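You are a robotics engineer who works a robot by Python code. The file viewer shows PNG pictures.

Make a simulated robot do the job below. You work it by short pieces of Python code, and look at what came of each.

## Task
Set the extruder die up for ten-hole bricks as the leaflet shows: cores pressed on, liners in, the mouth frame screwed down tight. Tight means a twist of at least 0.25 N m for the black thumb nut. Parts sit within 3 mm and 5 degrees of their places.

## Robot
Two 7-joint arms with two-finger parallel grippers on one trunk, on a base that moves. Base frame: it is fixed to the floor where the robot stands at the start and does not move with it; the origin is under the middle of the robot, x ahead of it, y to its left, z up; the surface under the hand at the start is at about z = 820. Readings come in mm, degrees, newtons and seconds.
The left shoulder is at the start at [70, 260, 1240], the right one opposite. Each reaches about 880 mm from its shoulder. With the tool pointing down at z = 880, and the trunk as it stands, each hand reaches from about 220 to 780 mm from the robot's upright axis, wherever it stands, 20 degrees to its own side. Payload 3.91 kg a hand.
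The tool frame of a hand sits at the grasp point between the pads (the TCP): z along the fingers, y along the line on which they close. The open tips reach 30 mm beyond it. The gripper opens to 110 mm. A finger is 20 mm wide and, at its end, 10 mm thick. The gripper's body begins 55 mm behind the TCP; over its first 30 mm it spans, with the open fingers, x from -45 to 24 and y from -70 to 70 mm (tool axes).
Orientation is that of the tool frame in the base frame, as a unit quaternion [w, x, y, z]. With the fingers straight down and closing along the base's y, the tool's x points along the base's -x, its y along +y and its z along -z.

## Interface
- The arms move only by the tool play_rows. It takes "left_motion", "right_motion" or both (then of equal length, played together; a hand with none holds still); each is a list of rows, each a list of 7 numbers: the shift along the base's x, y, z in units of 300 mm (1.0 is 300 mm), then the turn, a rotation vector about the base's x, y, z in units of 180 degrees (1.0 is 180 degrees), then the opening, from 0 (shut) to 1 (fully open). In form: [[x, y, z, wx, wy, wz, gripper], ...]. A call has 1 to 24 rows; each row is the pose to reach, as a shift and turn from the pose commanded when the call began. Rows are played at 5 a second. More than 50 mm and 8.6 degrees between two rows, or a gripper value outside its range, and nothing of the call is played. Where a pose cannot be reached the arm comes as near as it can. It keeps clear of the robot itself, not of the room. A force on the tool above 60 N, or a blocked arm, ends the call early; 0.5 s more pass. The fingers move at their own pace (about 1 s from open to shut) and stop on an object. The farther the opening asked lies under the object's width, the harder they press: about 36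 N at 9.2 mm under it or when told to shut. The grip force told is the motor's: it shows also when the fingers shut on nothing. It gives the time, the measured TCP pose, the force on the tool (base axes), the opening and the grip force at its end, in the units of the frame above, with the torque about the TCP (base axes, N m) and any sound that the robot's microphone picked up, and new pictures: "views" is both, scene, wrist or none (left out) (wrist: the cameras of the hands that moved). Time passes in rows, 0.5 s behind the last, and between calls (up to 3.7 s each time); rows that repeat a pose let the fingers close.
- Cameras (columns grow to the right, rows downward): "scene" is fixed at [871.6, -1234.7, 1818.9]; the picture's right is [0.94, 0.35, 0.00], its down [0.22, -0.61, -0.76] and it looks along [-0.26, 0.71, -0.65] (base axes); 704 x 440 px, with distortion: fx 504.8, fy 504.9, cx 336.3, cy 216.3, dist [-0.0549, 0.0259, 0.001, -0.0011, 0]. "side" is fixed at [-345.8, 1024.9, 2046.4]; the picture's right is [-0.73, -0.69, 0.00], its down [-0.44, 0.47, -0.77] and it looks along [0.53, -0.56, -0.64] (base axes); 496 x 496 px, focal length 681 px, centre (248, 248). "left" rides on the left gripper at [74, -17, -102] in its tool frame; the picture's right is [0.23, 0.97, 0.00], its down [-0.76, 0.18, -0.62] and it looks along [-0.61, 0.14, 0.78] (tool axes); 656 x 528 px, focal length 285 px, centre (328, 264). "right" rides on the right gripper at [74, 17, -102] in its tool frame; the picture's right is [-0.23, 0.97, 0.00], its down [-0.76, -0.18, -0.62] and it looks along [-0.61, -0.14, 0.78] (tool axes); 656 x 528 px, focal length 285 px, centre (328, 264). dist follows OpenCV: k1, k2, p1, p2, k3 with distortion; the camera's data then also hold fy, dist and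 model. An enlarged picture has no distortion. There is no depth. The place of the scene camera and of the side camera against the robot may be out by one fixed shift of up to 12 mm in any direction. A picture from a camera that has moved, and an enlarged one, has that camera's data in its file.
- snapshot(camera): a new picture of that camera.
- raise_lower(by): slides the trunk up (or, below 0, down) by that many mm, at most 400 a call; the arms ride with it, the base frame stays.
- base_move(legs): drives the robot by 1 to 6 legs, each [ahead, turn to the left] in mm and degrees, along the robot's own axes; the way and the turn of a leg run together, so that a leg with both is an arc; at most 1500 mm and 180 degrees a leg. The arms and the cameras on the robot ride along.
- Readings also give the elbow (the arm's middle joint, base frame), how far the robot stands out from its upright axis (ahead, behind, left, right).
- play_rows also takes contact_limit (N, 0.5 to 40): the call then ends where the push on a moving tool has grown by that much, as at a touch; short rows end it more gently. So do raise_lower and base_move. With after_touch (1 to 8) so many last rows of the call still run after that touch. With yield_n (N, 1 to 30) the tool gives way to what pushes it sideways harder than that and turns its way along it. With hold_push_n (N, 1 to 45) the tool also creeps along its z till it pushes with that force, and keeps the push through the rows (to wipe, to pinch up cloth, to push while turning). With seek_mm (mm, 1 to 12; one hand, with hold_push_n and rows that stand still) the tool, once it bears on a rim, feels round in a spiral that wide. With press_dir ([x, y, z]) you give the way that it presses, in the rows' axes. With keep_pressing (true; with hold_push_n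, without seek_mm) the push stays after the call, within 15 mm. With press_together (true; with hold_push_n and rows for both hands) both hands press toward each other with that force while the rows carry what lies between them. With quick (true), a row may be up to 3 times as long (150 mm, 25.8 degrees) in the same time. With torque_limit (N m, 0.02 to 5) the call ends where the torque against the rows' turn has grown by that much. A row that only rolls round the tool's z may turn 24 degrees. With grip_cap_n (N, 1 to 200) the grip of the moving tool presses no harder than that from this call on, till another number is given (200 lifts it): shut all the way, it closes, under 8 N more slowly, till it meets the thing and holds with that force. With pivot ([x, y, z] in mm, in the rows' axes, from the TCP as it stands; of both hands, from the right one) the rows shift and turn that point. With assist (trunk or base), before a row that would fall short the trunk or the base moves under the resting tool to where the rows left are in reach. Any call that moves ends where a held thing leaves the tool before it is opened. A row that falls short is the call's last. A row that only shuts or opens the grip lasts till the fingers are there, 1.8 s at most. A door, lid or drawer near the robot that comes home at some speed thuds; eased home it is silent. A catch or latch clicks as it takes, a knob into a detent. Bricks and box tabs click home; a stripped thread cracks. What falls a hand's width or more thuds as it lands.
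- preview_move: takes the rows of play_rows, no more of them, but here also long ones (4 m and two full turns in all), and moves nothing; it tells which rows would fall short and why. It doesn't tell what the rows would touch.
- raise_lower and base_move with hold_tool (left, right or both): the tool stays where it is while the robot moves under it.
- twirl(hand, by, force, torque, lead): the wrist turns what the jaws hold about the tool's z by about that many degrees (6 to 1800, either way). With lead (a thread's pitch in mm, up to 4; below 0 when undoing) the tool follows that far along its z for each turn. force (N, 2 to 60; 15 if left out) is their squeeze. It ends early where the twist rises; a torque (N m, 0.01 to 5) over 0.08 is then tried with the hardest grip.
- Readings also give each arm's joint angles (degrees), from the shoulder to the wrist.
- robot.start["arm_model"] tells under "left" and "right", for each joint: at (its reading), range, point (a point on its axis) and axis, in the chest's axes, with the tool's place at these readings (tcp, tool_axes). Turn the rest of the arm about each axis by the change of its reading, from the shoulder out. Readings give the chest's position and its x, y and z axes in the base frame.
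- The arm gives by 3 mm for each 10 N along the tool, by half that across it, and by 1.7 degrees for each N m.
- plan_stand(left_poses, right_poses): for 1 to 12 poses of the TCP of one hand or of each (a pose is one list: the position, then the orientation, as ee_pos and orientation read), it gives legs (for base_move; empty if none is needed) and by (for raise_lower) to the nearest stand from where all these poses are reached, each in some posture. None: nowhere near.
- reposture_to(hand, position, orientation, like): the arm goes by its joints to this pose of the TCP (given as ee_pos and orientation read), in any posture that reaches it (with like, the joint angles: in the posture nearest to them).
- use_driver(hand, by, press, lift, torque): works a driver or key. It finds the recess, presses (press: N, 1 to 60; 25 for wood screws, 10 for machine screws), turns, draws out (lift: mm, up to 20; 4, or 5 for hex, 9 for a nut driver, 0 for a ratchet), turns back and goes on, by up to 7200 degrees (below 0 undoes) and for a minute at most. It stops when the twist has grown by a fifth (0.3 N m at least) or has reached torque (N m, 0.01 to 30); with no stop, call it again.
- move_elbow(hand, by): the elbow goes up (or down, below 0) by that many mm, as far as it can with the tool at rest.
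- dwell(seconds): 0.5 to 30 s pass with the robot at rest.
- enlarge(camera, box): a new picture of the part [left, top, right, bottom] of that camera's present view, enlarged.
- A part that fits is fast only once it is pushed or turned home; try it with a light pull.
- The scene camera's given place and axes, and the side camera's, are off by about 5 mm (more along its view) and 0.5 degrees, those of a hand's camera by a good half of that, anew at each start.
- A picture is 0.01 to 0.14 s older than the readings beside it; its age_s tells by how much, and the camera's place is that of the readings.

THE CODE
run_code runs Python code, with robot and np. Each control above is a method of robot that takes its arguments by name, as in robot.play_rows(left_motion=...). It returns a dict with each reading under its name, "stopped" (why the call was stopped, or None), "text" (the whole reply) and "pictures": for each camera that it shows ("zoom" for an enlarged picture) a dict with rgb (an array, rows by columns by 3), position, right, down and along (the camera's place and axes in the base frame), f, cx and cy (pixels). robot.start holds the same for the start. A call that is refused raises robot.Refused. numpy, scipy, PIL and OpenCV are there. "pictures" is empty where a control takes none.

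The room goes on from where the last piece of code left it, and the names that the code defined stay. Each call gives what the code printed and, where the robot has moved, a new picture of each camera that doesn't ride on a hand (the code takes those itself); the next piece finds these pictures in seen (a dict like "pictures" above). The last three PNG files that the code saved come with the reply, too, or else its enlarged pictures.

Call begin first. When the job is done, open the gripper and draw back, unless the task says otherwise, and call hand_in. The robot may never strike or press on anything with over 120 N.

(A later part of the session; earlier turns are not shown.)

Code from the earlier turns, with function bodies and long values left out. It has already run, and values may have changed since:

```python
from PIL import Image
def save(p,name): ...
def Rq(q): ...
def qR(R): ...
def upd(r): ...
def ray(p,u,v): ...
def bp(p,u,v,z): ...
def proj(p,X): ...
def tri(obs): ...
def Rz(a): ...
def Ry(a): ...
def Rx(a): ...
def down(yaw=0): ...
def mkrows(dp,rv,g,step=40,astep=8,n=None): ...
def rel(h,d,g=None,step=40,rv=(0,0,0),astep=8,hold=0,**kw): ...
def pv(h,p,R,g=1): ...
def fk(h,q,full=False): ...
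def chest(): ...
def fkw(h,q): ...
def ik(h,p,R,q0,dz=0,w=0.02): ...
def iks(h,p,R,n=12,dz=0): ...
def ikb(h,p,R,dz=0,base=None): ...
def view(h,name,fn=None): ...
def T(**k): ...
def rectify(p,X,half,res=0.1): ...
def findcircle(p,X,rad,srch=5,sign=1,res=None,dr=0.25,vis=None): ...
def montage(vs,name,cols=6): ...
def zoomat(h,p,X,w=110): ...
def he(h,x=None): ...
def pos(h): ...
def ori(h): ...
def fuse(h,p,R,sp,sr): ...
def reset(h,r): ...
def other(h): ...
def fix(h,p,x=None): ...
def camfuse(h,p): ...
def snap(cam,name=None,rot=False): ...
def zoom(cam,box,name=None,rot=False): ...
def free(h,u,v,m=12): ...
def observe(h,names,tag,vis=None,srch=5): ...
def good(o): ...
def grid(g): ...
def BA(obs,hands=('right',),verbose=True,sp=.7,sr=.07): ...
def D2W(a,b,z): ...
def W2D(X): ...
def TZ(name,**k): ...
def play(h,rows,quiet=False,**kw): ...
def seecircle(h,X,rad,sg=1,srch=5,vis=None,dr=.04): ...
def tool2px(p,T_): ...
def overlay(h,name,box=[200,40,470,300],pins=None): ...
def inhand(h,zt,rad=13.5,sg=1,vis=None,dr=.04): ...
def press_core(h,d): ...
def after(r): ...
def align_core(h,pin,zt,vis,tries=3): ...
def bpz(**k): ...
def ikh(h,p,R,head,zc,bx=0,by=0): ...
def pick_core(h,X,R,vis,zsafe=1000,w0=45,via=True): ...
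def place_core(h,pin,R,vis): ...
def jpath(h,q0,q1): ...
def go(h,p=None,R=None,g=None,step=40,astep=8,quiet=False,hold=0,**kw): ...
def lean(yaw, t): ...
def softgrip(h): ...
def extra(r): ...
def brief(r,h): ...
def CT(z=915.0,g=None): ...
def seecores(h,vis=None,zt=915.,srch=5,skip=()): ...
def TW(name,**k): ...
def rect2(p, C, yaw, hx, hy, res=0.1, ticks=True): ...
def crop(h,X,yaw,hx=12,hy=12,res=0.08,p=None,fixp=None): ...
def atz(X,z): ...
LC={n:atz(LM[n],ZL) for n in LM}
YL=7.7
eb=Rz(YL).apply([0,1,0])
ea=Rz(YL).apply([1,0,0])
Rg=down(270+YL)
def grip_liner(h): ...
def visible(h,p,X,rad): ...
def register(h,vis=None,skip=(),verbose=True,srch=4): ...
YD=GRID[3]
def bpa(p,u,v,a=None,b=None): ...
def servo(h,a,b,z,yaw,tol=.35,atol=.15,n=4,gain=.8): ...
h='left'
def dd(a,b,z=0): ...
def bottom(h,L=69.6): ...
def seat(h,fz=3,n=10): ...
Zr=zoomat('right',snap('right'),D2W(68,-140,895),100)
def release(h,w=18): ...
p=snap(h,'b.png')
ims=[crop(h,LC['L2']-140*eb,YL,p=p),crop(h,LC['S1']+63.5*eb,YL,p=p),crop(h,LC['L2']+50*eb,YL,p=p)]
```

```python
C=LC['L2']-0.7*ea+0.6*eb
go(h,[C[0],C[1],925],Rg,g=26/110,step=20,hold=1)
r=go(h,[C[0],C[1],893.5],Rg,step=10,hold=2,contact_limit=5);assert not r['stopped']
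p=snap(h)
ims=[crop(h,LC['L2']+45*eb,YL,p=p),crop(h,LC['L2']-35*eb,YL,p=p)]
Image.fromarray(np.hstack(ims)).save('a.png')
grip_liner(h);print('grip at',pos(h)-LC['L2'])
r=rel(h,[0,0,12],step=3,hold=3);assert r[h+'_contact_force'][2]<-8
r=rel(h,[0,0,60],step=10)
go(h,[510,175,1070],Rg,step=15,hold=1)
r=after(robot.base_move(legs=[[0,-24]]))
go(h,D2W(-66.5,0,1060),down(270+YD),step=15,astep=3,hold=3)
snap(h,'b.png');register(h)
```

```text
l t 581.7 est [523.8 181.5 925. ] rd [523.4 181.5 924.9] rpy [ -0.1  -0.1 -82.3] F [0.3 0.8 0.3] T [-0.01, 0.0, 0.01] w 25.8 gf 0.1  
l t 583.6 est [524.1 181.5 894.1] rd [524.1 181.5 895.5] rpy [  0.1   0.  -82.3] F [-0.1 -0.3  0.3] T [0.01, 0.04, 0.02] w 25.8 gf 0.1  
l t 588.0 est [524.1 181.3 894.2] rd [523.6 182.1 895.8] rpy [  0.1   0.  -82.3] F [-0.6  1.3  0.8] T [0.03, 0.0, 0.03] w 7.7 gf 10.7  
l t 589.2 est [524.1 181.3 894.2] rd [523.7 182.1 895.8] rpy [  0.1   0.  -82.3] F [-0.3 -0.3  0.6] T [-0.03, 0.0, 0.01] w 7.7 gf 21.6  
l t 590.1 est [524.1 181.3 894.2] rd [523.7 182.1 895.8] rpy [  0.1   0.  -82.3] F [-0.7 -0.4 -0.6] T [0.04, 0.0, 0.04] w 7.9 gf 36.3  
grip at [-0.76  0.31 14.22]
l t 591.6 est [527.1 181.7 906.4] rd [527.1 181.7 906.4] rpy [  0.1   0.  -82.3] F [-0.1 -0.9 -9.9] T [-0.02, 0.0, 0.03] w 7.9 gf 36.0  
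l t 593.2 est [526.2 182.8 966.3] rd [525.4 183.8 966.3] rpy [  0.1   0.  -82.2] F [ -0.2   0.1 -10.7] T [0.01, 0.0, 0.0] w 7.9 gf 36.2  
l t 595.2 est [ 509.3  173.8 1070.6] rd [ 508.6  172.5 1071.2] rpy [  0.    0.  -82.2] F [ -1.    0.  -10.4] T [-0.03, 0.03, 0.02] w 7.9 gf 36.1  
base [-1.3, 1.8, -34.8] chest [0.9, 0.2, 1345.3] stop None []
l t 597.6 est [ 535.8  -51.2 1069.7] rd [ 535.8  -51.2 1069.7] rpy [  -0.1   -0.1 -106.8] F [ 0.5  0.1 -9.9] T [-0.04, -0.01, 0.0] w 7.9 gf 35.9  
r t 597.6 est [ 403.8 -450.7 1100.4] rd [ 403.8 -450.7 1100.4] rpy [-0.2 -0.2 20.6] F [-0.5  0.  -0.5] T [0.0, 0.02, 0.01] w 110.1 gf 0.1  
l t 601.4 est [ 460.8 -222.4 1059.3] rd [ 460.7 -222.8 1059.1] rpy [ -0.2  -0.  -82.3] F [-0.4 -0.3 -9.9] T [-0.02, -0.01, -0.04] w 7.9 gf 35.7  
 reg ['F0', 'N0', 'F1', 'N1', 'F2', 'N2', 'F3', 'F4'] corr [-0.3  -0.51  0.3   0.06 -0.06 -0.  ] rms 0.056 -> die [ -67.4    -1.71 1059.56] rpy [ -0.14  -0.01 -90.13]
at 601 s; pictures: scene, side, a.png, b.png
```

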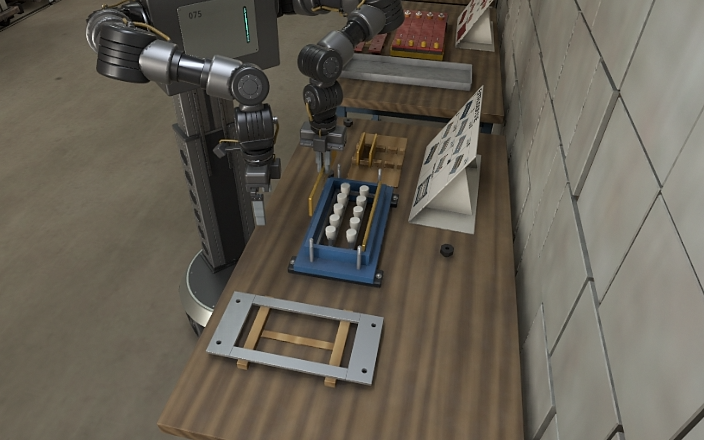

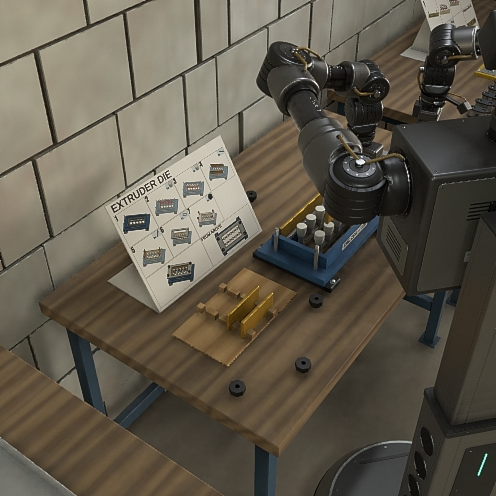

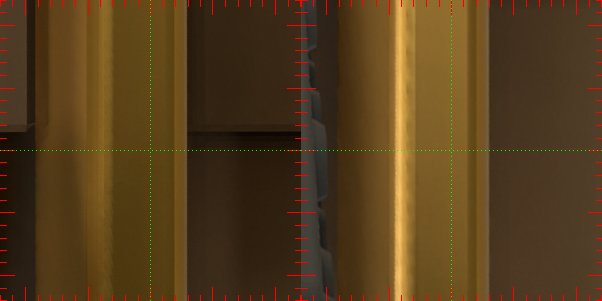

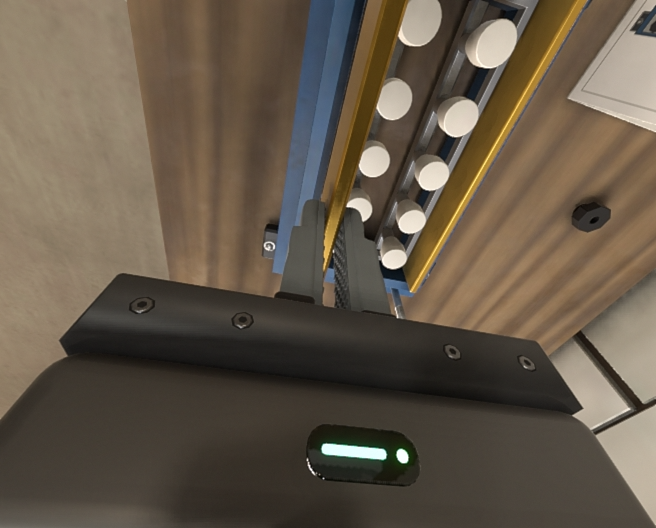

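```python
go(h,D2W(-66.5,0,1000),down(270+YD),step=10,hold=2);register(h)
go(h,D2W(-66.5,0,972),down(270+YD),step=8,hold=3);register(h)
go('right',D2W(-125,-196,1030),down(20),hold=3)
register(h);servo(h,-66.5,-.2,970,270,n=3)
register('right',srch=6);p=snap('right','b.png');Zr=zoomat('right',p,D2W(-68,-140,900),100);save(Zr,'a.png')
print(bottom(h,70.3),W2D(Zr['position']))
print(proj(Zr,[D2W(-72.5,-140.5,894.5),D2W(-50,-140.5,894.5),D2W(-70.5,-138.6,901),D2W(-63.7,-139.8,902)]))
```

```text
l t 603.1 est [ 460.9 -221.2 1000.2] rd [ 460.6 -221.2 1001.1] rpy [  0.1   0.  -82.2] F [-0.1 -0.1 -9.6] T [-0.01, 0.01, 0.02] w 7.9 gf 36.4  
 reg ['F0', 'F1', 'N1', 'F2', 'N2', 'F3', 'F4'] corr [-0.64  0.53  0.85  0.08 -0.08 -0.05] rms 0.023 -> die [ -67.11    0.66 1001.17] rpy [  0.18   0.07 -90.11]
l t 605.0 est [ 461.  -221.2  971.9] rd [ 461.2 -221.4  971.1] rpy [  0.   -0.  -82.1] F [  0.3  -1.3 -10.8] T [0.01, 0.01, 0.0] w 7.9 gf 35.5  
 reg ['F0', 'F1', 'N1', 'F2', 'N2', 'F3'] corr [-0.86 -0.18 -0.45  0.11 -0.15  0.29] rms 0.037 -> die [-67.36  -0.17 971.51] rpy [  0.19   0.1  -89.63]
r t 606.6 est [ 429.  -423.3 1030.8] rd [ 428.4 -423.2 1031.3] rpy [-0.  -0.1 20.1] F [0.2 0.1 0.3] T [-0.02, -0.01, 0.03] w 110.1 gf 0.0  
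 reg ['F0', 'F1', 'N1', 'F2', 'N2', 'F3'] corr [-0.36  0.16 -0.35  0.07 -0.09  0.03] rms 0.022 -> die [-67.69   0.04 971.16] rpy [  0.29   0.15 -89.6 ]
 reg ['F0', 'F1', 'N1', 'F2', 'N2', 'F3'] corr [ 0.79 -0.14  0.01  0.02 -0.18  0.09] rms 0.033 -> die [-65.76  -0.58 970.2 ] rpy [ -0.38   0.08 -90.08]
 reg ['F0', 'F1', 'N1', 'F2', 'N2', 'F3'] corr [-0.68 -0.19  0.53 -0.15 -0.24 -0.03] rms 0.038 -> die [-66.96  -0.29 970.5 ] rpy [  0.17  -0.21 -90.08]
 reg ['F0', 'F1', 'N1', 'F2', 'N2', 'F3'] corr [-0.46  0.05 -0.1  -0.1  -0.19 -0.03] rms 0.031 -> die [-66.89  -0.04 969.91] rpy [  0.21  -0.21 -90.08]
 reg ['N4'] corr [-0.12 -1.06 -0.7  -0.02  0.01 -0.04] rms 0.001 -> die [-125.86 -196.15 1029.92] rpy [-0.06 -0.15 12.21]
[-66.63  -0.29 899.61] [-198.89 -195.98 1128.85]
[[327.58 223.25]
 [308.88 360.27]
 [347.74 258.78]
 [334.11 305.56]]
at 609 s; pictures: scene, side, b.png, a.png
```

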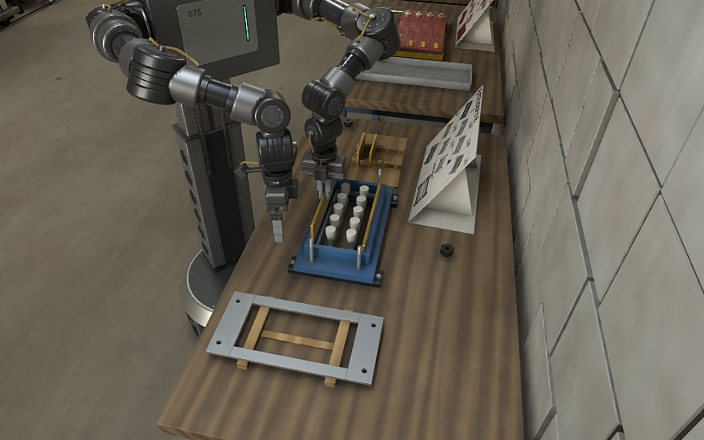

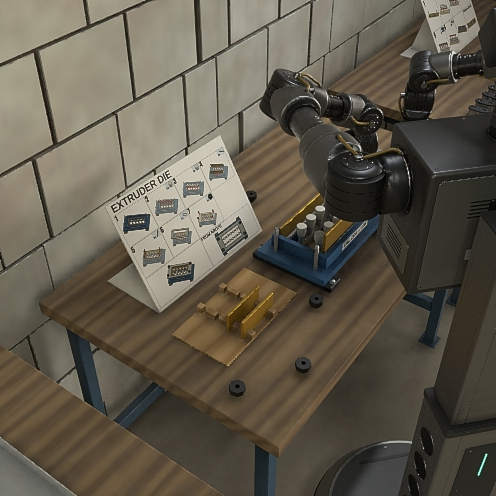

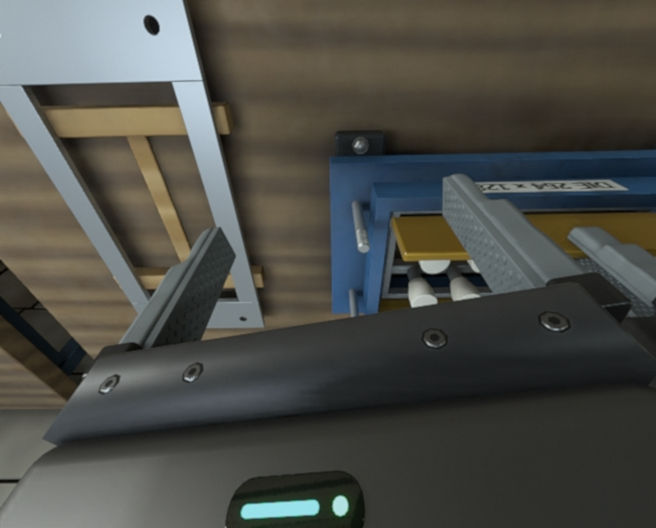

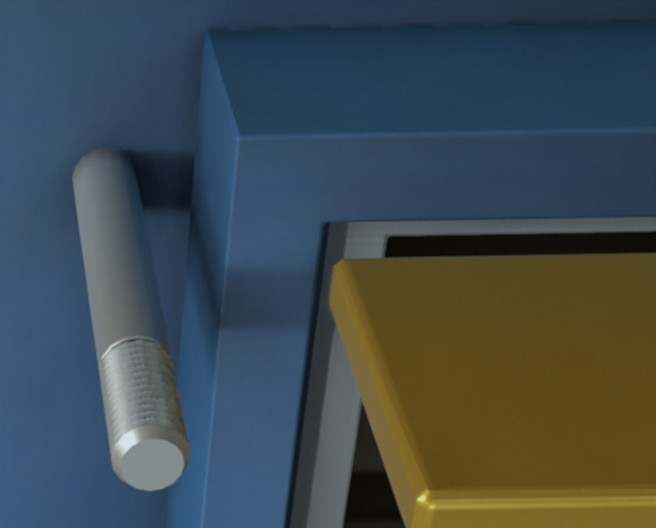

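```python
def insert_liner(h,axis,target,L=70.3,first=(0,0)):
    r=rel(h,dd(first[0],first[1],0),hold=1,quiet=True)
    r=rel(h,[0,0,878+L-pos(h)[2]],step=1.5,hold=2,contact_limit=4);register(h);print(bottom(h,L))
    assert not r['stopped']
    for i in range(3):
        e=target-bottom(h,L)[axis]
        if abs(e)<.3: break
        r=rel(h,dd(*([e,0] if axis==0 else [0,e])),step=.6,hold=2);register(h);print(bottom(h,L))
    r=rel(h,[0,0,861.5+L-pos(h)[2]],step=1,hold=2,contact_limit=5)
    assert not r['stopped']
    seat(h);register(h);print(bottom(h,L))
insert_liner(h,0,-68.1,first=(0,.3))
Zr=zoomat('right',snap('right'),D2W(-68,-140,895),100);save(Zr,'a.png')
```

```text
l t 612.9 est [ 460.7 -220.8  948.3] rd [ 461.6 -219.3  948.3] rpy [  0.2  -0.2 -82.2] F [  0.   -0.5 -10.7] T [-0.02, 0.0, -0.01] w 7.9 gf 36.0  
 reg ['F0', 'F1', 'N1', 'F2', 'N2', 'F3'] corr [ 0.35 -0.13 -0.12  0.06 -0.07  0.04] rms 0.019 -> die [-66.3    0.28 948.23] rpy [  0.23  -0.19 -90.05]
[-66.02   0.04 877.93]
l t 614.2 est [ 459.2 -221.1  948.3] rd [ 460.5 -220.7  948.8] rpy [  0.2  -0.2 -82.2] F [ -0.3  -0.1 -10. ] T [0.02, 0.0, 0.0] w 7.9 gf 35.6  
 reg ['F0', 'F1', 'N1', 'F2', 'N2', 'F3'] corr [ 0.25 -0.07 -0.21  0.03 -0.04  0.02] rms 0.009 -> die [-67.87   0.23 948.1 ] rpy [  0.23  -0.18 -90.05]
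[-67.59   0.01 877.8 ]
l t 614.9 est [ 459.2 -221.2  948.1] rd [ 459.4 -221.2  947.8] rpy [  0.2  -0.2 -82.2] F [ 0.   0.6 -9.6] T [-0.01, 0.02, -0.02] w 7.9 gf 35.8  
 reg ['F0', 'F1', 'N1', 'F2', 'N2', 'F3'] corr [-0.29  0.18  0.11  0.   -0.08  0.  ] rms 0.02 -> die [-68.48   0.49 948.3 ] rpy [  0.26  -0.2  -90.08]
[-68.16   0.25 878.  ]
l t 618.9 est [ 459.  -221.   931.9] rd [ 458.8 -220.9  932.6] rpy [  0.2  -0.2 -82.2] F [  0.6   0.5 -10.6] T [-0.01, -0.07, 0.05] w 7.9 gf 36.1  
l t 619.8 est [ 459.1 -220.9  930.7] rd [ 460.  -220.8  931.4] rpy [  0.2  -0.2 -82.2] F [  1.2  -0.2 -10.5] T [-0.05, -0.03, 0.02] w 7.9 gf 36.3  
l t 620.7 est [ 459.1 -221.   929.5] rd [ 459.3 -221.5  930.4] rpy [  0.2  -0.2 -82.2] F [  1.8  -0.5 -10. ] T [-0.01, -0.03, 0.08] w 7.9 gf 36.1  
l t 621.7 est [ 459.1 -221.1  928.2] rd [ 458.8 -221.5  928.7] rpy [ -0.2  -0.1 -82.1] F [ 1.6 -1.  -7. ] T [0.07, -0.13, 0.06] w 7.9 gf 36.0  
l t 622.6 est [ 459.  -221.1  927.2] rd [ 458.6 -221.5  928.7] rpy [ -0.2  -0.1 -82.1] F [ 1.6 -1.7 -6.6] T [0.08, -0.13, 0.02] w 7.9 gf 36.1  
l t 623.5 est [ 458.6 -221.5  928.7] rd [ 458.6 -221.5  928.7] rpy [ -0.2  -0.1 -82.1] F [ 2.5 -1.6  0.5] T [0.43, -0.07, 0.08] w 7.9 gf 35.7  
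l t 624.4 est [ 458.6 -221.5  928. ] rd [ 458.6 -221.5  928.7] rpy [ -0.1  -0.1 -82.1] F [1.9 1.7 3. ] T [0.0, -0.15, 0.02] w 7.9 gf 36.7  
l t 625.3 est [ 458.6 -221.5  927.4] rd [ 458.6 -221.5  928.7] rpy [ -0.1  -0.1 -82.1] F [2.  1.8 8.8] T [0.11, -0.07, 0.01] w 7.9 gf 36.4  
 reg ['F1', 'N1', 'F2', 'N2'] corr [-0.    0.44  1.49  0.09 -0.11  0.05] rms 0.024 -> die [-68.81   0.62 929.1 ] rpy [ -0.    -0.02 -89.94]
[-68.81   0.59 858.8 ]
at 625 s; pictures: scene, side, a.png
```

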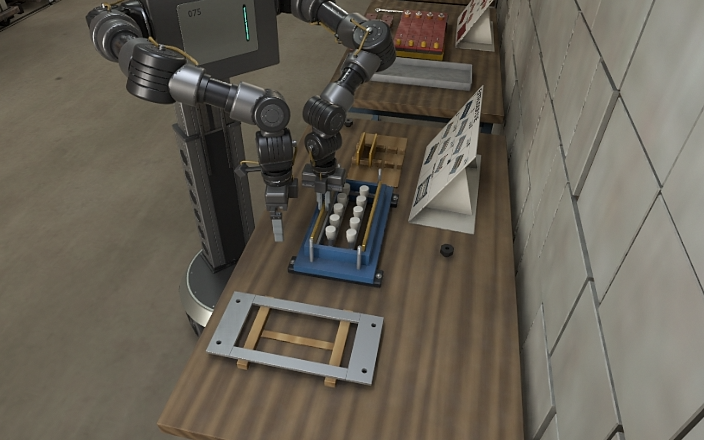

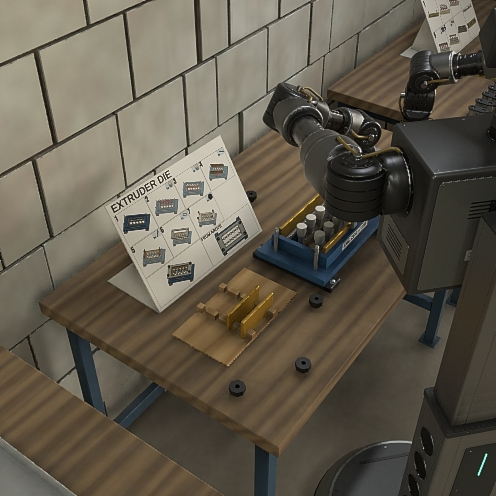

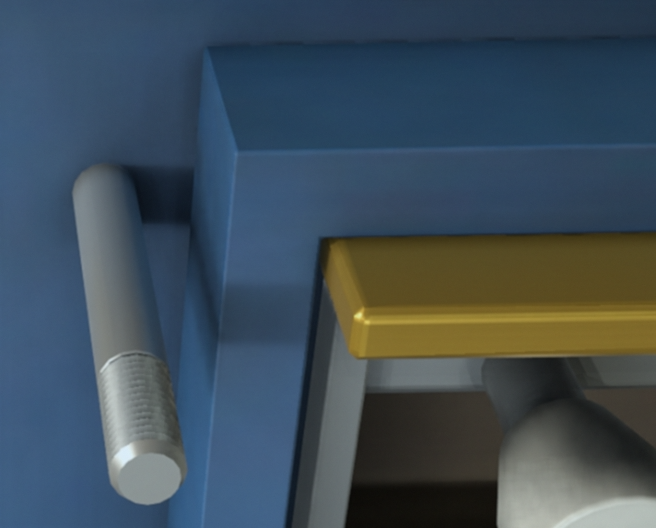

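```python
release(h)
go('right',[330,-480,1100],down(60))
go(h,D2W(0,90,1030),down(270+YD),g=1,hold=3);register(h);p=snap(h,'b.png')
ims=[crop(h,D2W(s*68,136,914.5),YD,p=p) for s in (-1,1)];print(W2D(p['position']))
go(h,D2W(0,-80,1030),down(270+YD),g=1,hold=3);register(h);p=snap(h,'c.png');print(W2D(p['position']))
ims+=[crop(h,D2W(s*68,-136,914.5),YD,p=p) for s in (-1,1)]
Image.fromarray(np.vstack([np.hstack(ims[:2]),np.hstack(ims[2:])])).save('a.png')
```

```text
l t 629.1 est [ 458.6 -220.9  930.4] rd [ 459.3 -220.8  929.5] rpy [ -0.   -0.  -82.1] F [ 0.9  0.5 -0.7] T [0.03, 0.01, 0.02] w 18.0 gf 0.1  
l t 631.4 est [ 460.3 -221.1 1014.2] rd [ 460.6 -221.4 1014.5] rpy [ -0.1  -0.  -82.1] F [-0.1  0.4  0.2] T [0.03, 0.0, 0.01] w 18.0 gf 0.1  
r t 633.5 est [ 330.2 -479.6 1099.9] rd [ 330.4 -479.3 1099.8] rpy [ 0.1  0.1 59.9] F [0.1 0.1 0.1] T [-0.03, 0.05, -0.01] w 110.1 gf 0.0  
l t 634.8 est [ 514.9 -122.8 1030.4] rd [ 515.1 -122.6 1030.7] rpy [ -0.   -0.  -82.1] F [ 0.4 -0.4 -0.7] T [0.0, -0.03, 0.0] w 110.0 gf 0.1  
 reg ['F0', 'N0', 'F1', 'N1', 'F2', 'N2', 'F3', 'N3'] corr [-0.9   0.37 -0.34  0.13 -0.02  0.01] rms 0.016 -> die [  -0.18   90.53 1030.09] rpy [ -0.02   0.09 -89.99]
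[ -17.37  165.54 1135.15]
l t 636.7 est [ 537.  -292.4 1029.4] rd [ 536.4 -293.3 1028.9] rpy [ -0.1  -0.  -82.1] F [-0.2 -0.3  0.3] T [-0.02, 0.01, 0.03] w 110.0 gf 0.0  
 reg ['F2', 'N2', 'F3', 'N3', 'F4', 'N4'] corr [-0.41  0.19  0.22  0.03 -0.05  0.01] rms 0.023 -> die [  -1.64  -80.58 1030.27] rpy [ -0.1   -0.01 -89.99]
[ -18.69   -5.39 1135.21]
at 637 s; pictures: scene, side, b.png, c.png, a.png
```

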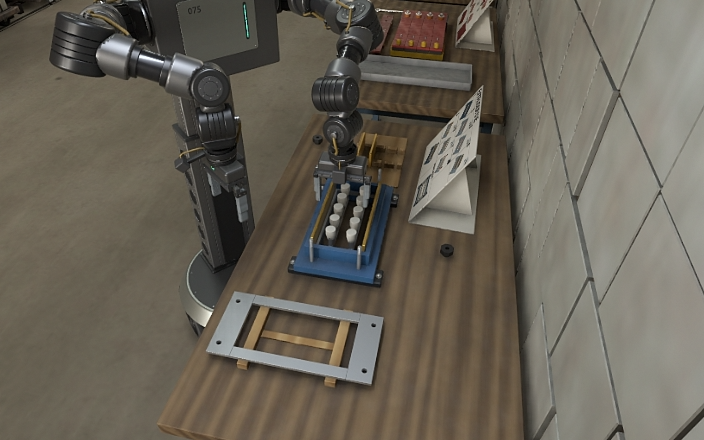

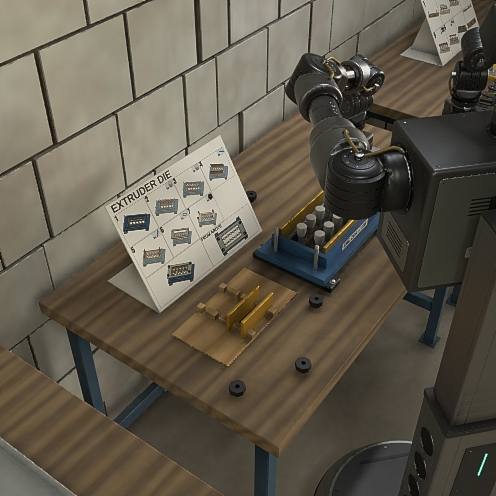

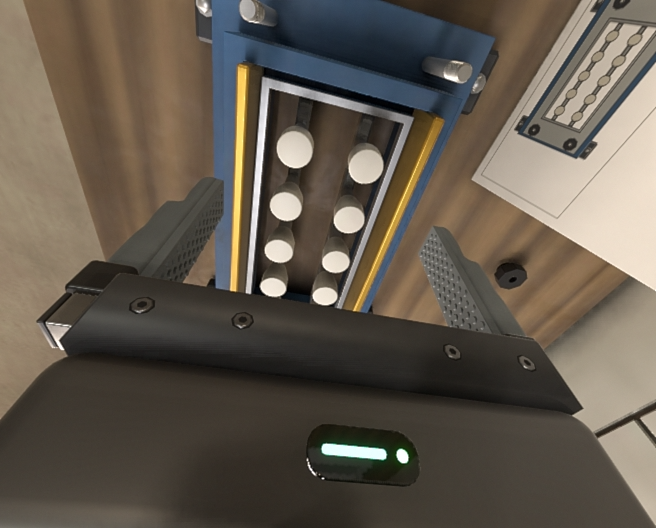

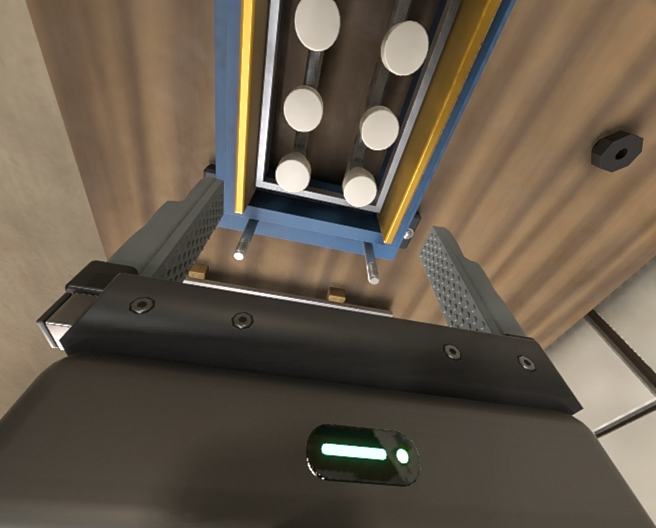

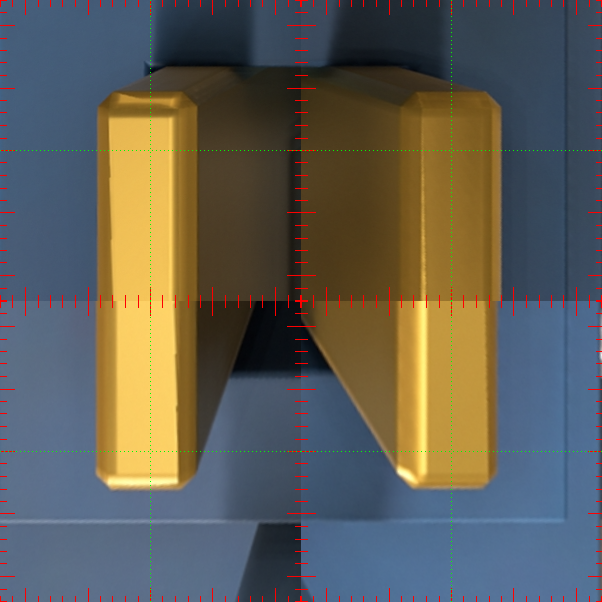

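```python
def pick_short(n):
    C=LC[n]-0.8*ea+0.4*eb
    go(h,[C[0],C[1],990],Rg,g=26/110,hold=1,quiet=True)
    go(h,[C[0],C[1],925],Rg,g=26/110,step=20,hold=2,quiet=True)
    p=snap(h);ims=[crop(h,C+63.5*eb,YL,p=p),crop(h,C+20*eb,YL,p=p)]
    r=go(h,[C[0],C[1],893.5],Rg,step=10,hold=2,contact_limit=5);assert not r['stopped']
    grip_liner(h)
    r=rel(h,[0,0,12],step=3,hold=3);assert r[h+'_contact_force'][2]<-3
    r=rel(h,[0,0,60],step=10)
    go(h,[500,175,1070],Rg,step=20,hold=2)
    p=snap(h);X=pos(h)+ori(h).apply([63.5,0,13.9]);ims.append(crop(h,X,YL,p=p))
    Image.fromarray(np.hstack(ims)).save('a.png')
go(h,[520,-60,1080],down(255),g=26/110)
r=after(robot.base_move(legs=[[0,26]]))
pick_short('S1');snap(h,'b.png')
for hd in [-38,-42,-46]: print(hd,ikh('left',D2W(0,-136,928),down(188),hd,1340),ikh('left',D2W(0,-136,1060),down(188),hd,1340))
```

```text
l t 638.6 est [ 519.7  -59.1 1078.8] rd [ 519.5  -58.6 1078.1] rpy [   0.    -0.2 -104.9] F [-0.8 -0.4  0.1] T [0.01, 0.0, -0.01] w 26.4 gf 0.1  
base [-0.7, -0.2, -9.4] chest [-1.4, 1.8, 1352.0] stop None []
l t 640.7 est [ 493.3  174.8 1077.3] rd [ 493.3  174.8 1077.3] rpy [  0.   -0.4 -79. ] F [-0.3 -0.4 -0.7] T [-0.01, 0.03, 0.0] w 26.4 gf 0.0  
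r t 640.7 est [ 506.2 -287.5 1101.7] rd [ 506.2 -287.5 1101.7] rpy [-0.   0.3 85.6] F [-0.4  0.6 -0.1] T [0.0, 0.0, 0.01] w 110.1 gf 0.0  
l t 645.1 est [482.8 175.8 893.4] rd [483.9 176.6 893.2] rpy [ -0.1   0.  -82.4] F [0.6 0.4 0. ] T [0.02, -0.01, 0.02] w 26.4 gf 0.1  
l t 649.2 est [482.8 175.8 893.4] rd [484.2 176.3 893.3] rpy [ -0.1   0.  -82.4] F [ 0.  -0.4 -0.2] T [-0.03, -0.02, 0.06] w 7.8 gf 28.1  
l t 650.2 est [482.8 175.8 893.4] rd [484.2 176.3 893.3] rpy [ -0.1   0.  -82.4] F [0.1 0.2 0.4] T [-0.06, -0.01, 0.06] w 7.8 gf 27.8  
l t 651.1 est [482.8 175.8 893.4] rd [484.2 176.3 893.3] rpy [ -0.1   0.  -82.4] F [-0.3 -0.6 -0.1] T [0.07, 0.04, 0.09] w 7.8 gf 28.5  
l t 652.6 est [483.  175.8 905.6] rd [483.7 175.7 906. ] rpy [ -0.5   0.  -82.5] F [ 0.1 -1.  -4.8] T [0.0, -0.02, -0.01] w 7.8 gf 28.5  
l t 654.4 est [483.  176.  965.5] rd [482.8 176.6 965.3] rpy [ -0.5   0.  -82.5] F [ 0.2 -0.3 -5. ] T [0.0, 0.02, -0.04] w 7.8 gf 28.6  
l t 656.3 est [ 500.6  174.4 1070. ] rd [ 501.5  173.6 1070. ] rpy [  0.   -0.1 -82.1] F [ 0.1 -0.2 -4.1] T [0.0, 0.01, 0.0] w 7.8 gf 28.3  
-38 (np.float64(0.0), 11, [83.0, -12.0, -132.0, 32.0, -59.0, 29.0, 11.0]) (np.float64(0.0), 16, [100.0, -7.0, -126.0, 51.0, -65.0, 31.0, 17.0])
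-42 (np.float64(0.0), 19, [83.0, -2.0, -118.0, 41.0, -65.0, 15.0, 9.0]) (np.float64(0.0), 19, [101.0, 1.0, -124.0, 60.0, -65.0, 26.0, 21.0])
-46 (np.float64(0.0), 19, [84.0, 6.0, -116.0, 52.0, -65.0, 11.0, 14.0]) (np.float64(0.0), 19, [102.0, 8.0, -123.0, 68.0, -65.0, 22.0, 25.0])
at 656 s; pictures: scene, side, a.png, b.png
```

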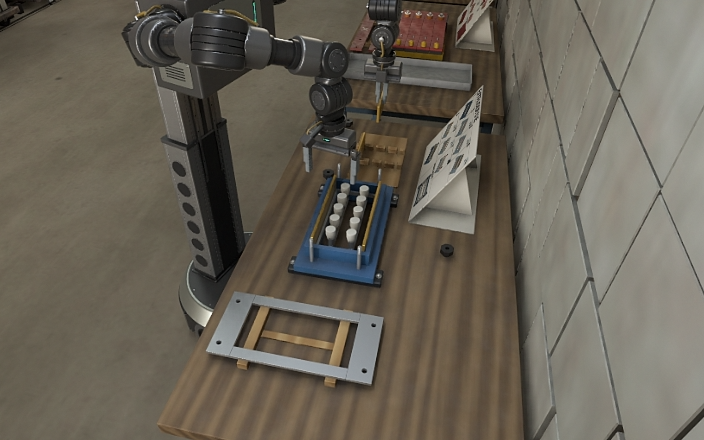

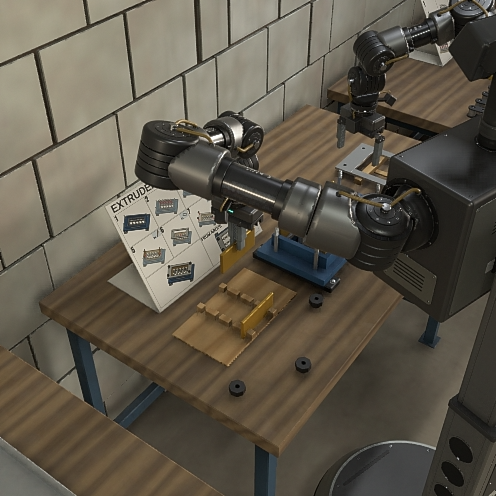

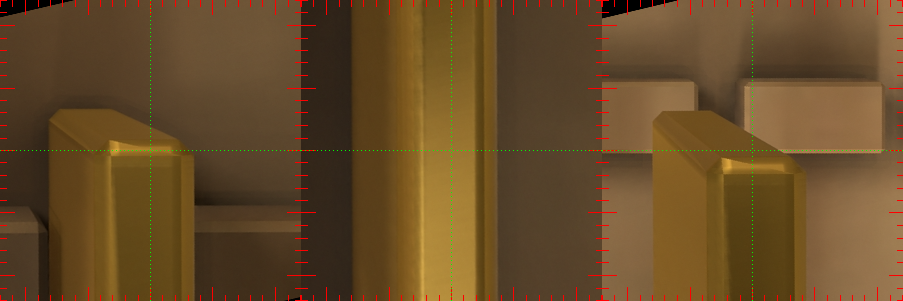

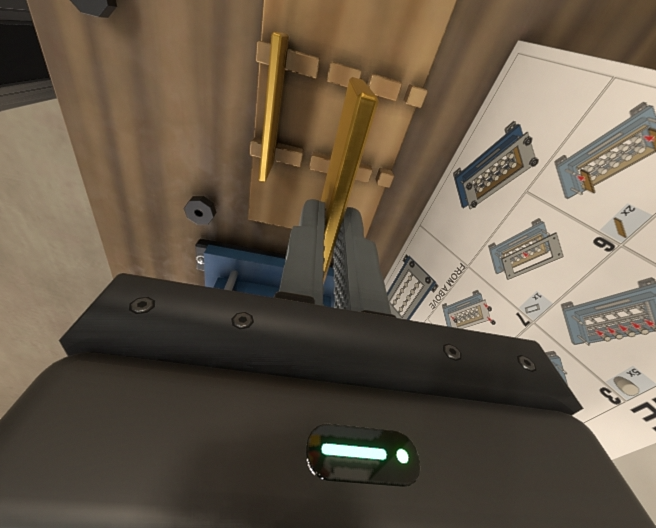

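```python
r=after(robot.base_move(legs=[[0,-35]]))
go(h,D2W(0,-60,1060),down(180+YD),step=20,astep=5,hold=1)
go(h,D2W(.65,-134.3,1020),down(180+YD),step=15,hold=3);register(h)
go(h,D2W(.65,-134.3,992),down(180+YD),step=8,hold=3);register(h)
servo(h,.65,-134.3,990,180,n=3)
p=snap(h,'b.png');X=pos(h)+ori(h).apply([62.6,0,69.6]);print(W2D(X));ims=[crop(h,X,YD,p=p),crop(h,D2W(63.7,-134.3,914.5),YD,p=p)]
Image.fromarray(np.hstack(ims)).save('a.png')
```

```text
base [-4.6, 2.1, -44.2] chest [-1.5, -0.4, 1339.9] stop None []
l t 658.8 est [ 509.  -147.6 1070.6] rd [ 509.  -147.6 1070.6] rpy [   0.5   -0.  -117.1] F [-0.4  0.2 -3.8] T [0.02, -0.01, 0.0] w 7.8 gf 28.6  
r t 658.8 est [ 246.9 -529.5 1100.8] rd [ 246.9 -529.5 1100.8] rpy [-0.   0.3 50.6] F [ 0.5 -0.3  0.6] T [0.01, 0.0, 0.01] w 110.1 gf 0.1  
l t 661.8 est [ 534.6 -271.  1059.4] rd [ 534.4 -270.7 1059.1] rpy [  -0.1    0.  -172. ] F [ 0.1  0.3 -5. ] T [-0.04, 0.01, 0.03] w 7.8 gf 28.8  
l t 663.6 est [ 546. -345. 1020.] rd [ 546.2 -345.  1020. ] rpy [   0.2   -0.  -172.2] F [-0.1 -0.2 -5. ] T [0.02, 0.0, 0.01] w 7.8 gf 28.9  
 reg ['F1', 'N1', 'F2', 'N2', 'F3', 'N3', 'F4', 'N4'] corr [-0.88  0.12 -0.12 -0.17 -0.04 -0.12] rms 0.021 -> die [  -0.02 -133.92 1019.76] rpy [  0.38   0.   179.77]
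l t 665.1 est [ 546.  -345.1  992.1] rd [ 546.5 -345.4  993.2] rpy [  -0.     0.  -172.2] F [ 0.6  0.4 -5. ] T [0.0, 0.0, -0.04] w 7.8 gf 28.7  
 reg ['N1', 'F2', 'N2', 'F3', 'N3', 'F4', 'N4'] corr [ 0.7  -0.37 -0.25  0.01  0.07 -0.13] rms 0.019 -> die [   1.42 -134.83  991.91] rpy [ -0.08  -0.09 179.81]
 reg ['N1', 'F2', 'N2', 'F3', 'N3', 'F4', 'N4'] corr [-0.95  0.13  0.49  0.02  0.01  0.27] rms 0.021 -> die [  -0.08 -134.11  990.96] rpy [  -0.12   -0.11 -179.68]
 reg ['N1', 'F2', 'N2', 'F3', 'N3', 'F4', 'N4'] corr [ 0.04 -0.46 -0.52 -0.01  0.    0.18] rms 0.037 -> die [   0.33 -134.7   989.7 ] rpy [  -0.15   -0.14 -179.71]
 reg ['N1', 'F2', 'N2', 'F3', 'N3', 'F4', 'N4'] corr [-0.04  0.63  0.97  0.08 -0.18 -0.18] rms 0.033 -> die [   0.69 -133.66  991.06] rpy [ -0.25   0.24 179.8 ]
[  63.58 -133.57  921.72]
at 668 s; pictures: scene, side, b.png, a.png
```

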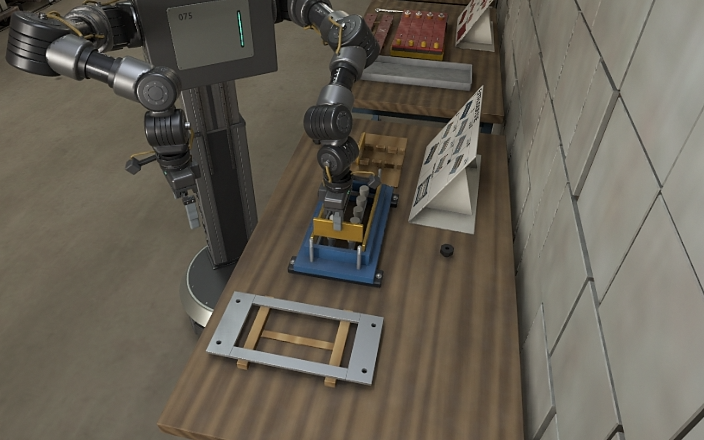

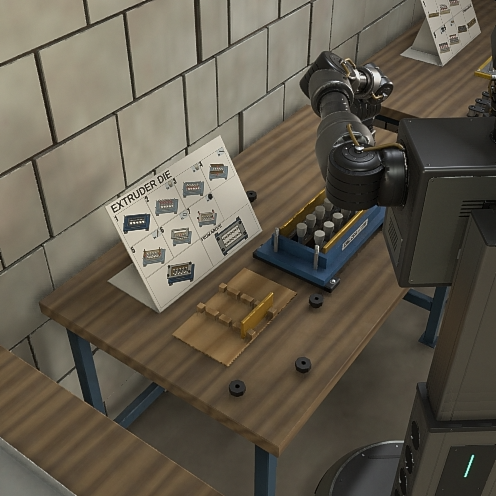

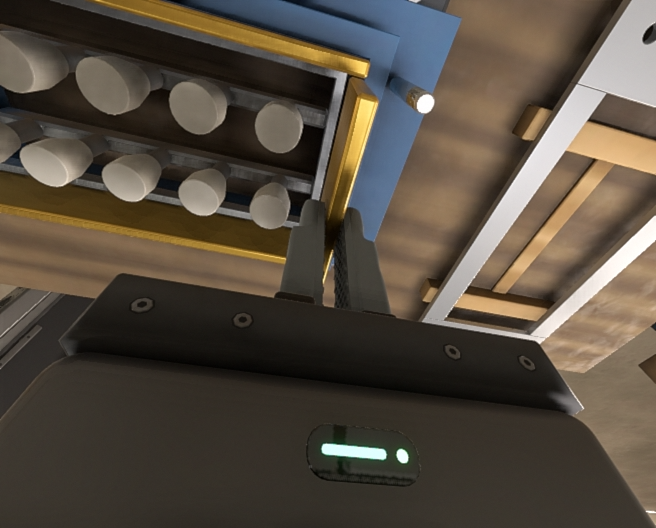

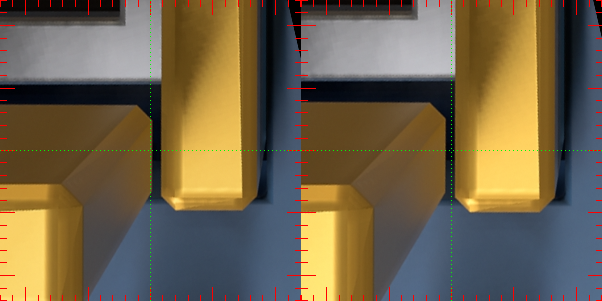

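```python
r=rel(h,[0,0,-16],step=1.2,hold=2,contact_limit=4);register(h);assert not r['stopped']
insert_liner(h,1,-136.1,L=69.6)
snap(h,'a.png')
```

```text
l t 671.6 est [ 546.  -344.4  975. ] rd [ 547.6 -344.2  974.4] rpy [  -0.3    0.2 -172.4] F [-0.3  0.9 -4.2] T [0.02, -0.05, -0.04] w 7.8 gf 27.8  
 reg ['N1', 'F2', 'N2', 'F3', 'N3', 'F4', 'N4'] corr [-0.87  0.24 -0.3  -0.   -0.06  0.04] rms 0.051 -> die [   0.01 -133.22  974.7 ] rpy [ -0.28   0.3  179.83]
l t 676.6 est [ 545.3 -344.2  947.7] rd [ 546.7 -345.5  948.7] rpy [  -0.3    0.3 -172.3] F [-0.4  0.4 -4.7] T [0.01, -0.04, -0.02] w 7.8 gf 28.2  
 reg ['F2', 'N2', 'F3', 'N3', 'F4', 'N4'] corr [ 0.23  0.04 -0.13  0.08 -0.03 -0.02] rms 0.033 -> die [   0.39 -133.39  947.69] rpy [ -0.39   0.33 179.79]
[   0.79 -132.92  878.1 ]
l t 678.3 est [ 546.1 -347.4  947.7] rd [ 547.8 -348.3  947.9] rpy [  -0.4    0.3 -172.4] F [-0.7  0.4 -3.9] T [0.03, 0.06, -0.02] w 7.8 gf 28.4  
 reg ['F2', 'N2', 'F3', 'N3', 'F4', 'N4'] corr [0.34 0.1  0.07 0.02 0.04 0.06] rms 0.027 -> die [   0.89 -136.57  947.89] rpy [ -0.45   0.25 179.86]
[   1.19 -136.03  878.29]
l t 682.3 est [ 546.5 -347.3  931. ] rd [ 547.6 -347.4  930.3] rpy [  -0.5    0.2 -172.3] F [-0.6 -0.4 -5.8] T [0.04, -0.02, 0.08] w 7.8 gf 28.8  
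l t 683.2 est [ 546.7 -347.2  929.6] rd [ 548.3 -346.9  928.7] rpy [  -0.5    0.3 -172.3] F [ 0.8  0.9 -4.9] T [0.03, -0.02, 0.04] w 7.8 gf 28.4  
l t 684.1 est [ 546.8 -347.3  928.3] rd [ 547.1 -347.8  928.5] rpy [  -0.5    0.3 -172.3] F [ 0.   0.9 -3.3] T [0.05, -0.03, 0.07] w 7.8 gf 28.9  
l t 685.0 est [ 546.8 -347.2  927.3] rd [ 547.3 -346.8  928.9] rpy [  -0.5    0.3 -172.3] F [ 1.3  1.9 -2.8] T [0.02, 0.04, 0.1] w 7.8 gf 28.7  
l t 685.9 est [ 546.9 -347.3  926.3] rd [ 547.2 -347.9  928.5] rpy [  -0.4    0.2 -172.3] F [1.6 1.2 0.9] T [-0.02, 0.15, 0.09] w 7.8 gf 28.8  
l t 686.8 est [ 547.2 -347.9  928.4] rd [ 547.2 -347.9  928.5] rpy [  -0.4    0.2 -172.3] F [1.1 1.4 4.9] T [-0.01, 0.18, 0.07] w 7.8 gf 28.5  
 reg ['N2', 'F3', 'N3', 'F4', 'N4'] corr [-1.31  0.14 -1.   -0.18  0.04  0.07] rms 0.024 -> die [   0.09 -136.38  927.68] rpy [ -0.24   0.15 179.92]
[   0.27 -136.09  858.08]
at 687 s; pictures: scene, side, a.png
```

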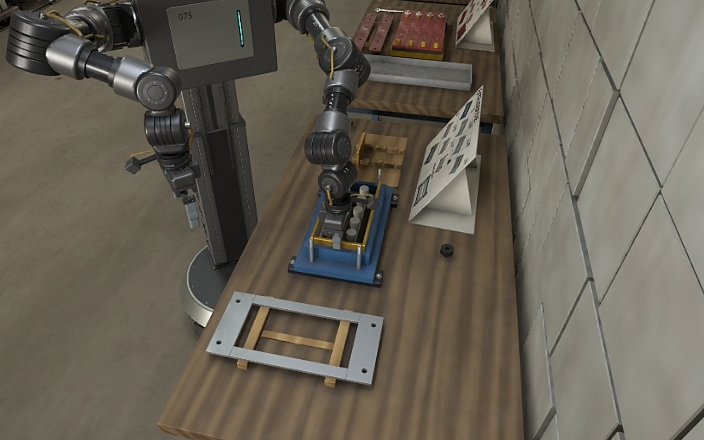

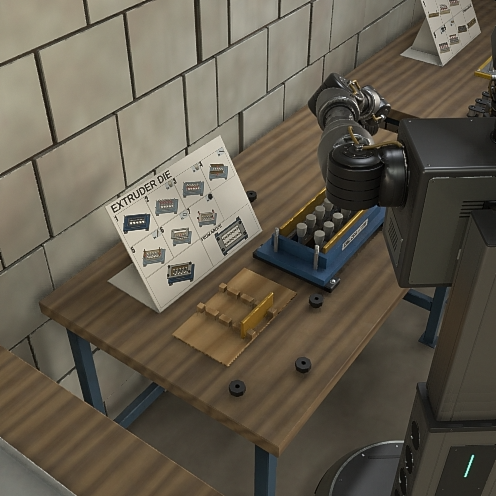

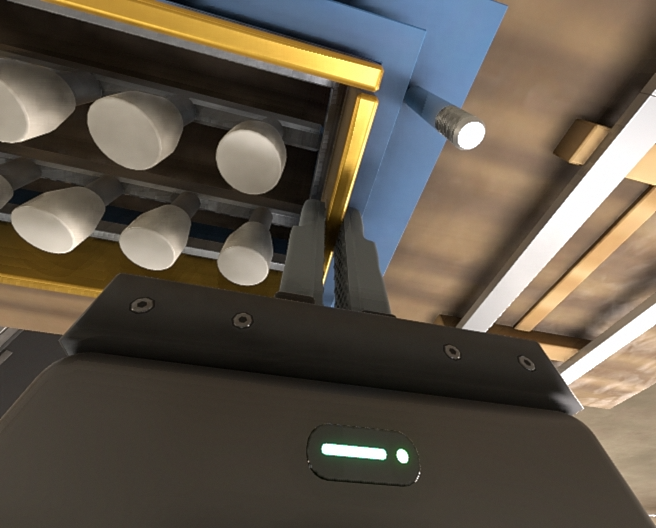

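```python
release(h)
go(h,[505,-150,1080],down(243),g=26/110)
r=after(robot.base_move(legs=[[0,36]]))
pick_short('S2');snap(h,'b.png')
```

```text
l t 690.0 est [ 545.8 -347.2  929.1] rd [ 545.5 -347.6  928.1] rpy [  -0.3    0.2 -172.2] F [0.1 0.  0.4] T [-0.01, -0.03, 0.01] w 17.5 gf 0.0  
l t 692.9 est [ 547.8 -348.3 1014.9] rd [ 547.9 -348.4 1014. ] rpy [  -0.3    0.1 -172.2] F [ 0.1  0.2 -0.1] T [-0.01, -0.01, 0.0] w 17.5 gf 0.0  
l t 695.5 est [ 504.1 -148.8 1080.6] rd [ 503.7 -148.2 1080.8] rpy [  -0.     0.2 -117. ] F [-0.2  0.5  0.5] T [0.04, -0.01, 0.0] w 25.8 gf 0.0  
base [-1.4, 1.3, -7.7] chest [-1.9, -0.9, 1344.0] stop None []
l t 697.8 est [ 495.3  178.4 1080.6] rd [ 495.3  178.4 1080.6] rpy [ -0.1   0.2 -81.1] F [-1.1  0.   0.9] T [0.0, 0.0, 0.01] w 25.8 gf 0.1  
r t 697.8 est [ 510.4 -280.9 1099.8] rd [ 510.4 -280.9 1099.8] rpy [-0.   0.2 86.7] F [ 0.1 -0.5 -0.6] T [0.0, 0.0, 0.02] w 110.1 gf 0.1  
l t 703.2 est [441.  169.7 893.6] rd [441.5 169.3 893.8] rpy [ -0.    0.  -82.3] F [0.1 0.  0.6] T [-0.01, 0.01, -0.02] w 25.8 gf 0.1  
l t 707.9 est [441.  169.7 893.6] rd [440.9 170.3 893.9] rpy [ -0.    0.  -82.3] F [0.5 0.7 0.6] T [0.01, 0.01, 0.1] w 7.8 gf 17.0  
l t 708.9 est [441.  169.7 893.6] rd [440.9 170.3 893.9] rpy [ -0.    0.  -82.3] F [-0.1  0.4  1.2] T [0.02, 0.03, 0.01] w 7.8 gf 21.3  
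l t 709.8 est [441.  169.7 893.6] rd [440.9 170.3 893.9] rpy [ -0.    0.  -82.3] F [-0.7 -0.4  0.8] T [0.27, 0.11, 0.06] w 7.8 gf 35.8  
l t 711.3 est [441.1 169.9 905.4] rd [441.3 170.5 904.9] rpy [ -0.    0.  -82.3] F [-0.1 -0.2 -4.9] T [0.01, -0.01, -0.03] w 7.8 gf 36.0  
l t 713.0 est [441.3 170.4 965.7] rd [441.8 171.6 966.4] rpy [ -0.    0.  -82.3] F [ 0.3 -0.6 -4.8] T [0.02, -0.01, 0.04] w 7.8 gf 35.5  
l t 714.7 est [ 500.6  174.6 1070.4] rd [ 501.3  174.2 1070.8] rpy [  0.    0.  -82.3] F [-0.2  0.5 -3.6] T [-0.04, -0.01, 0.04] w 7.8 gf 35.8
at 715 s; pictures: scene, side, a.png, b.png
```

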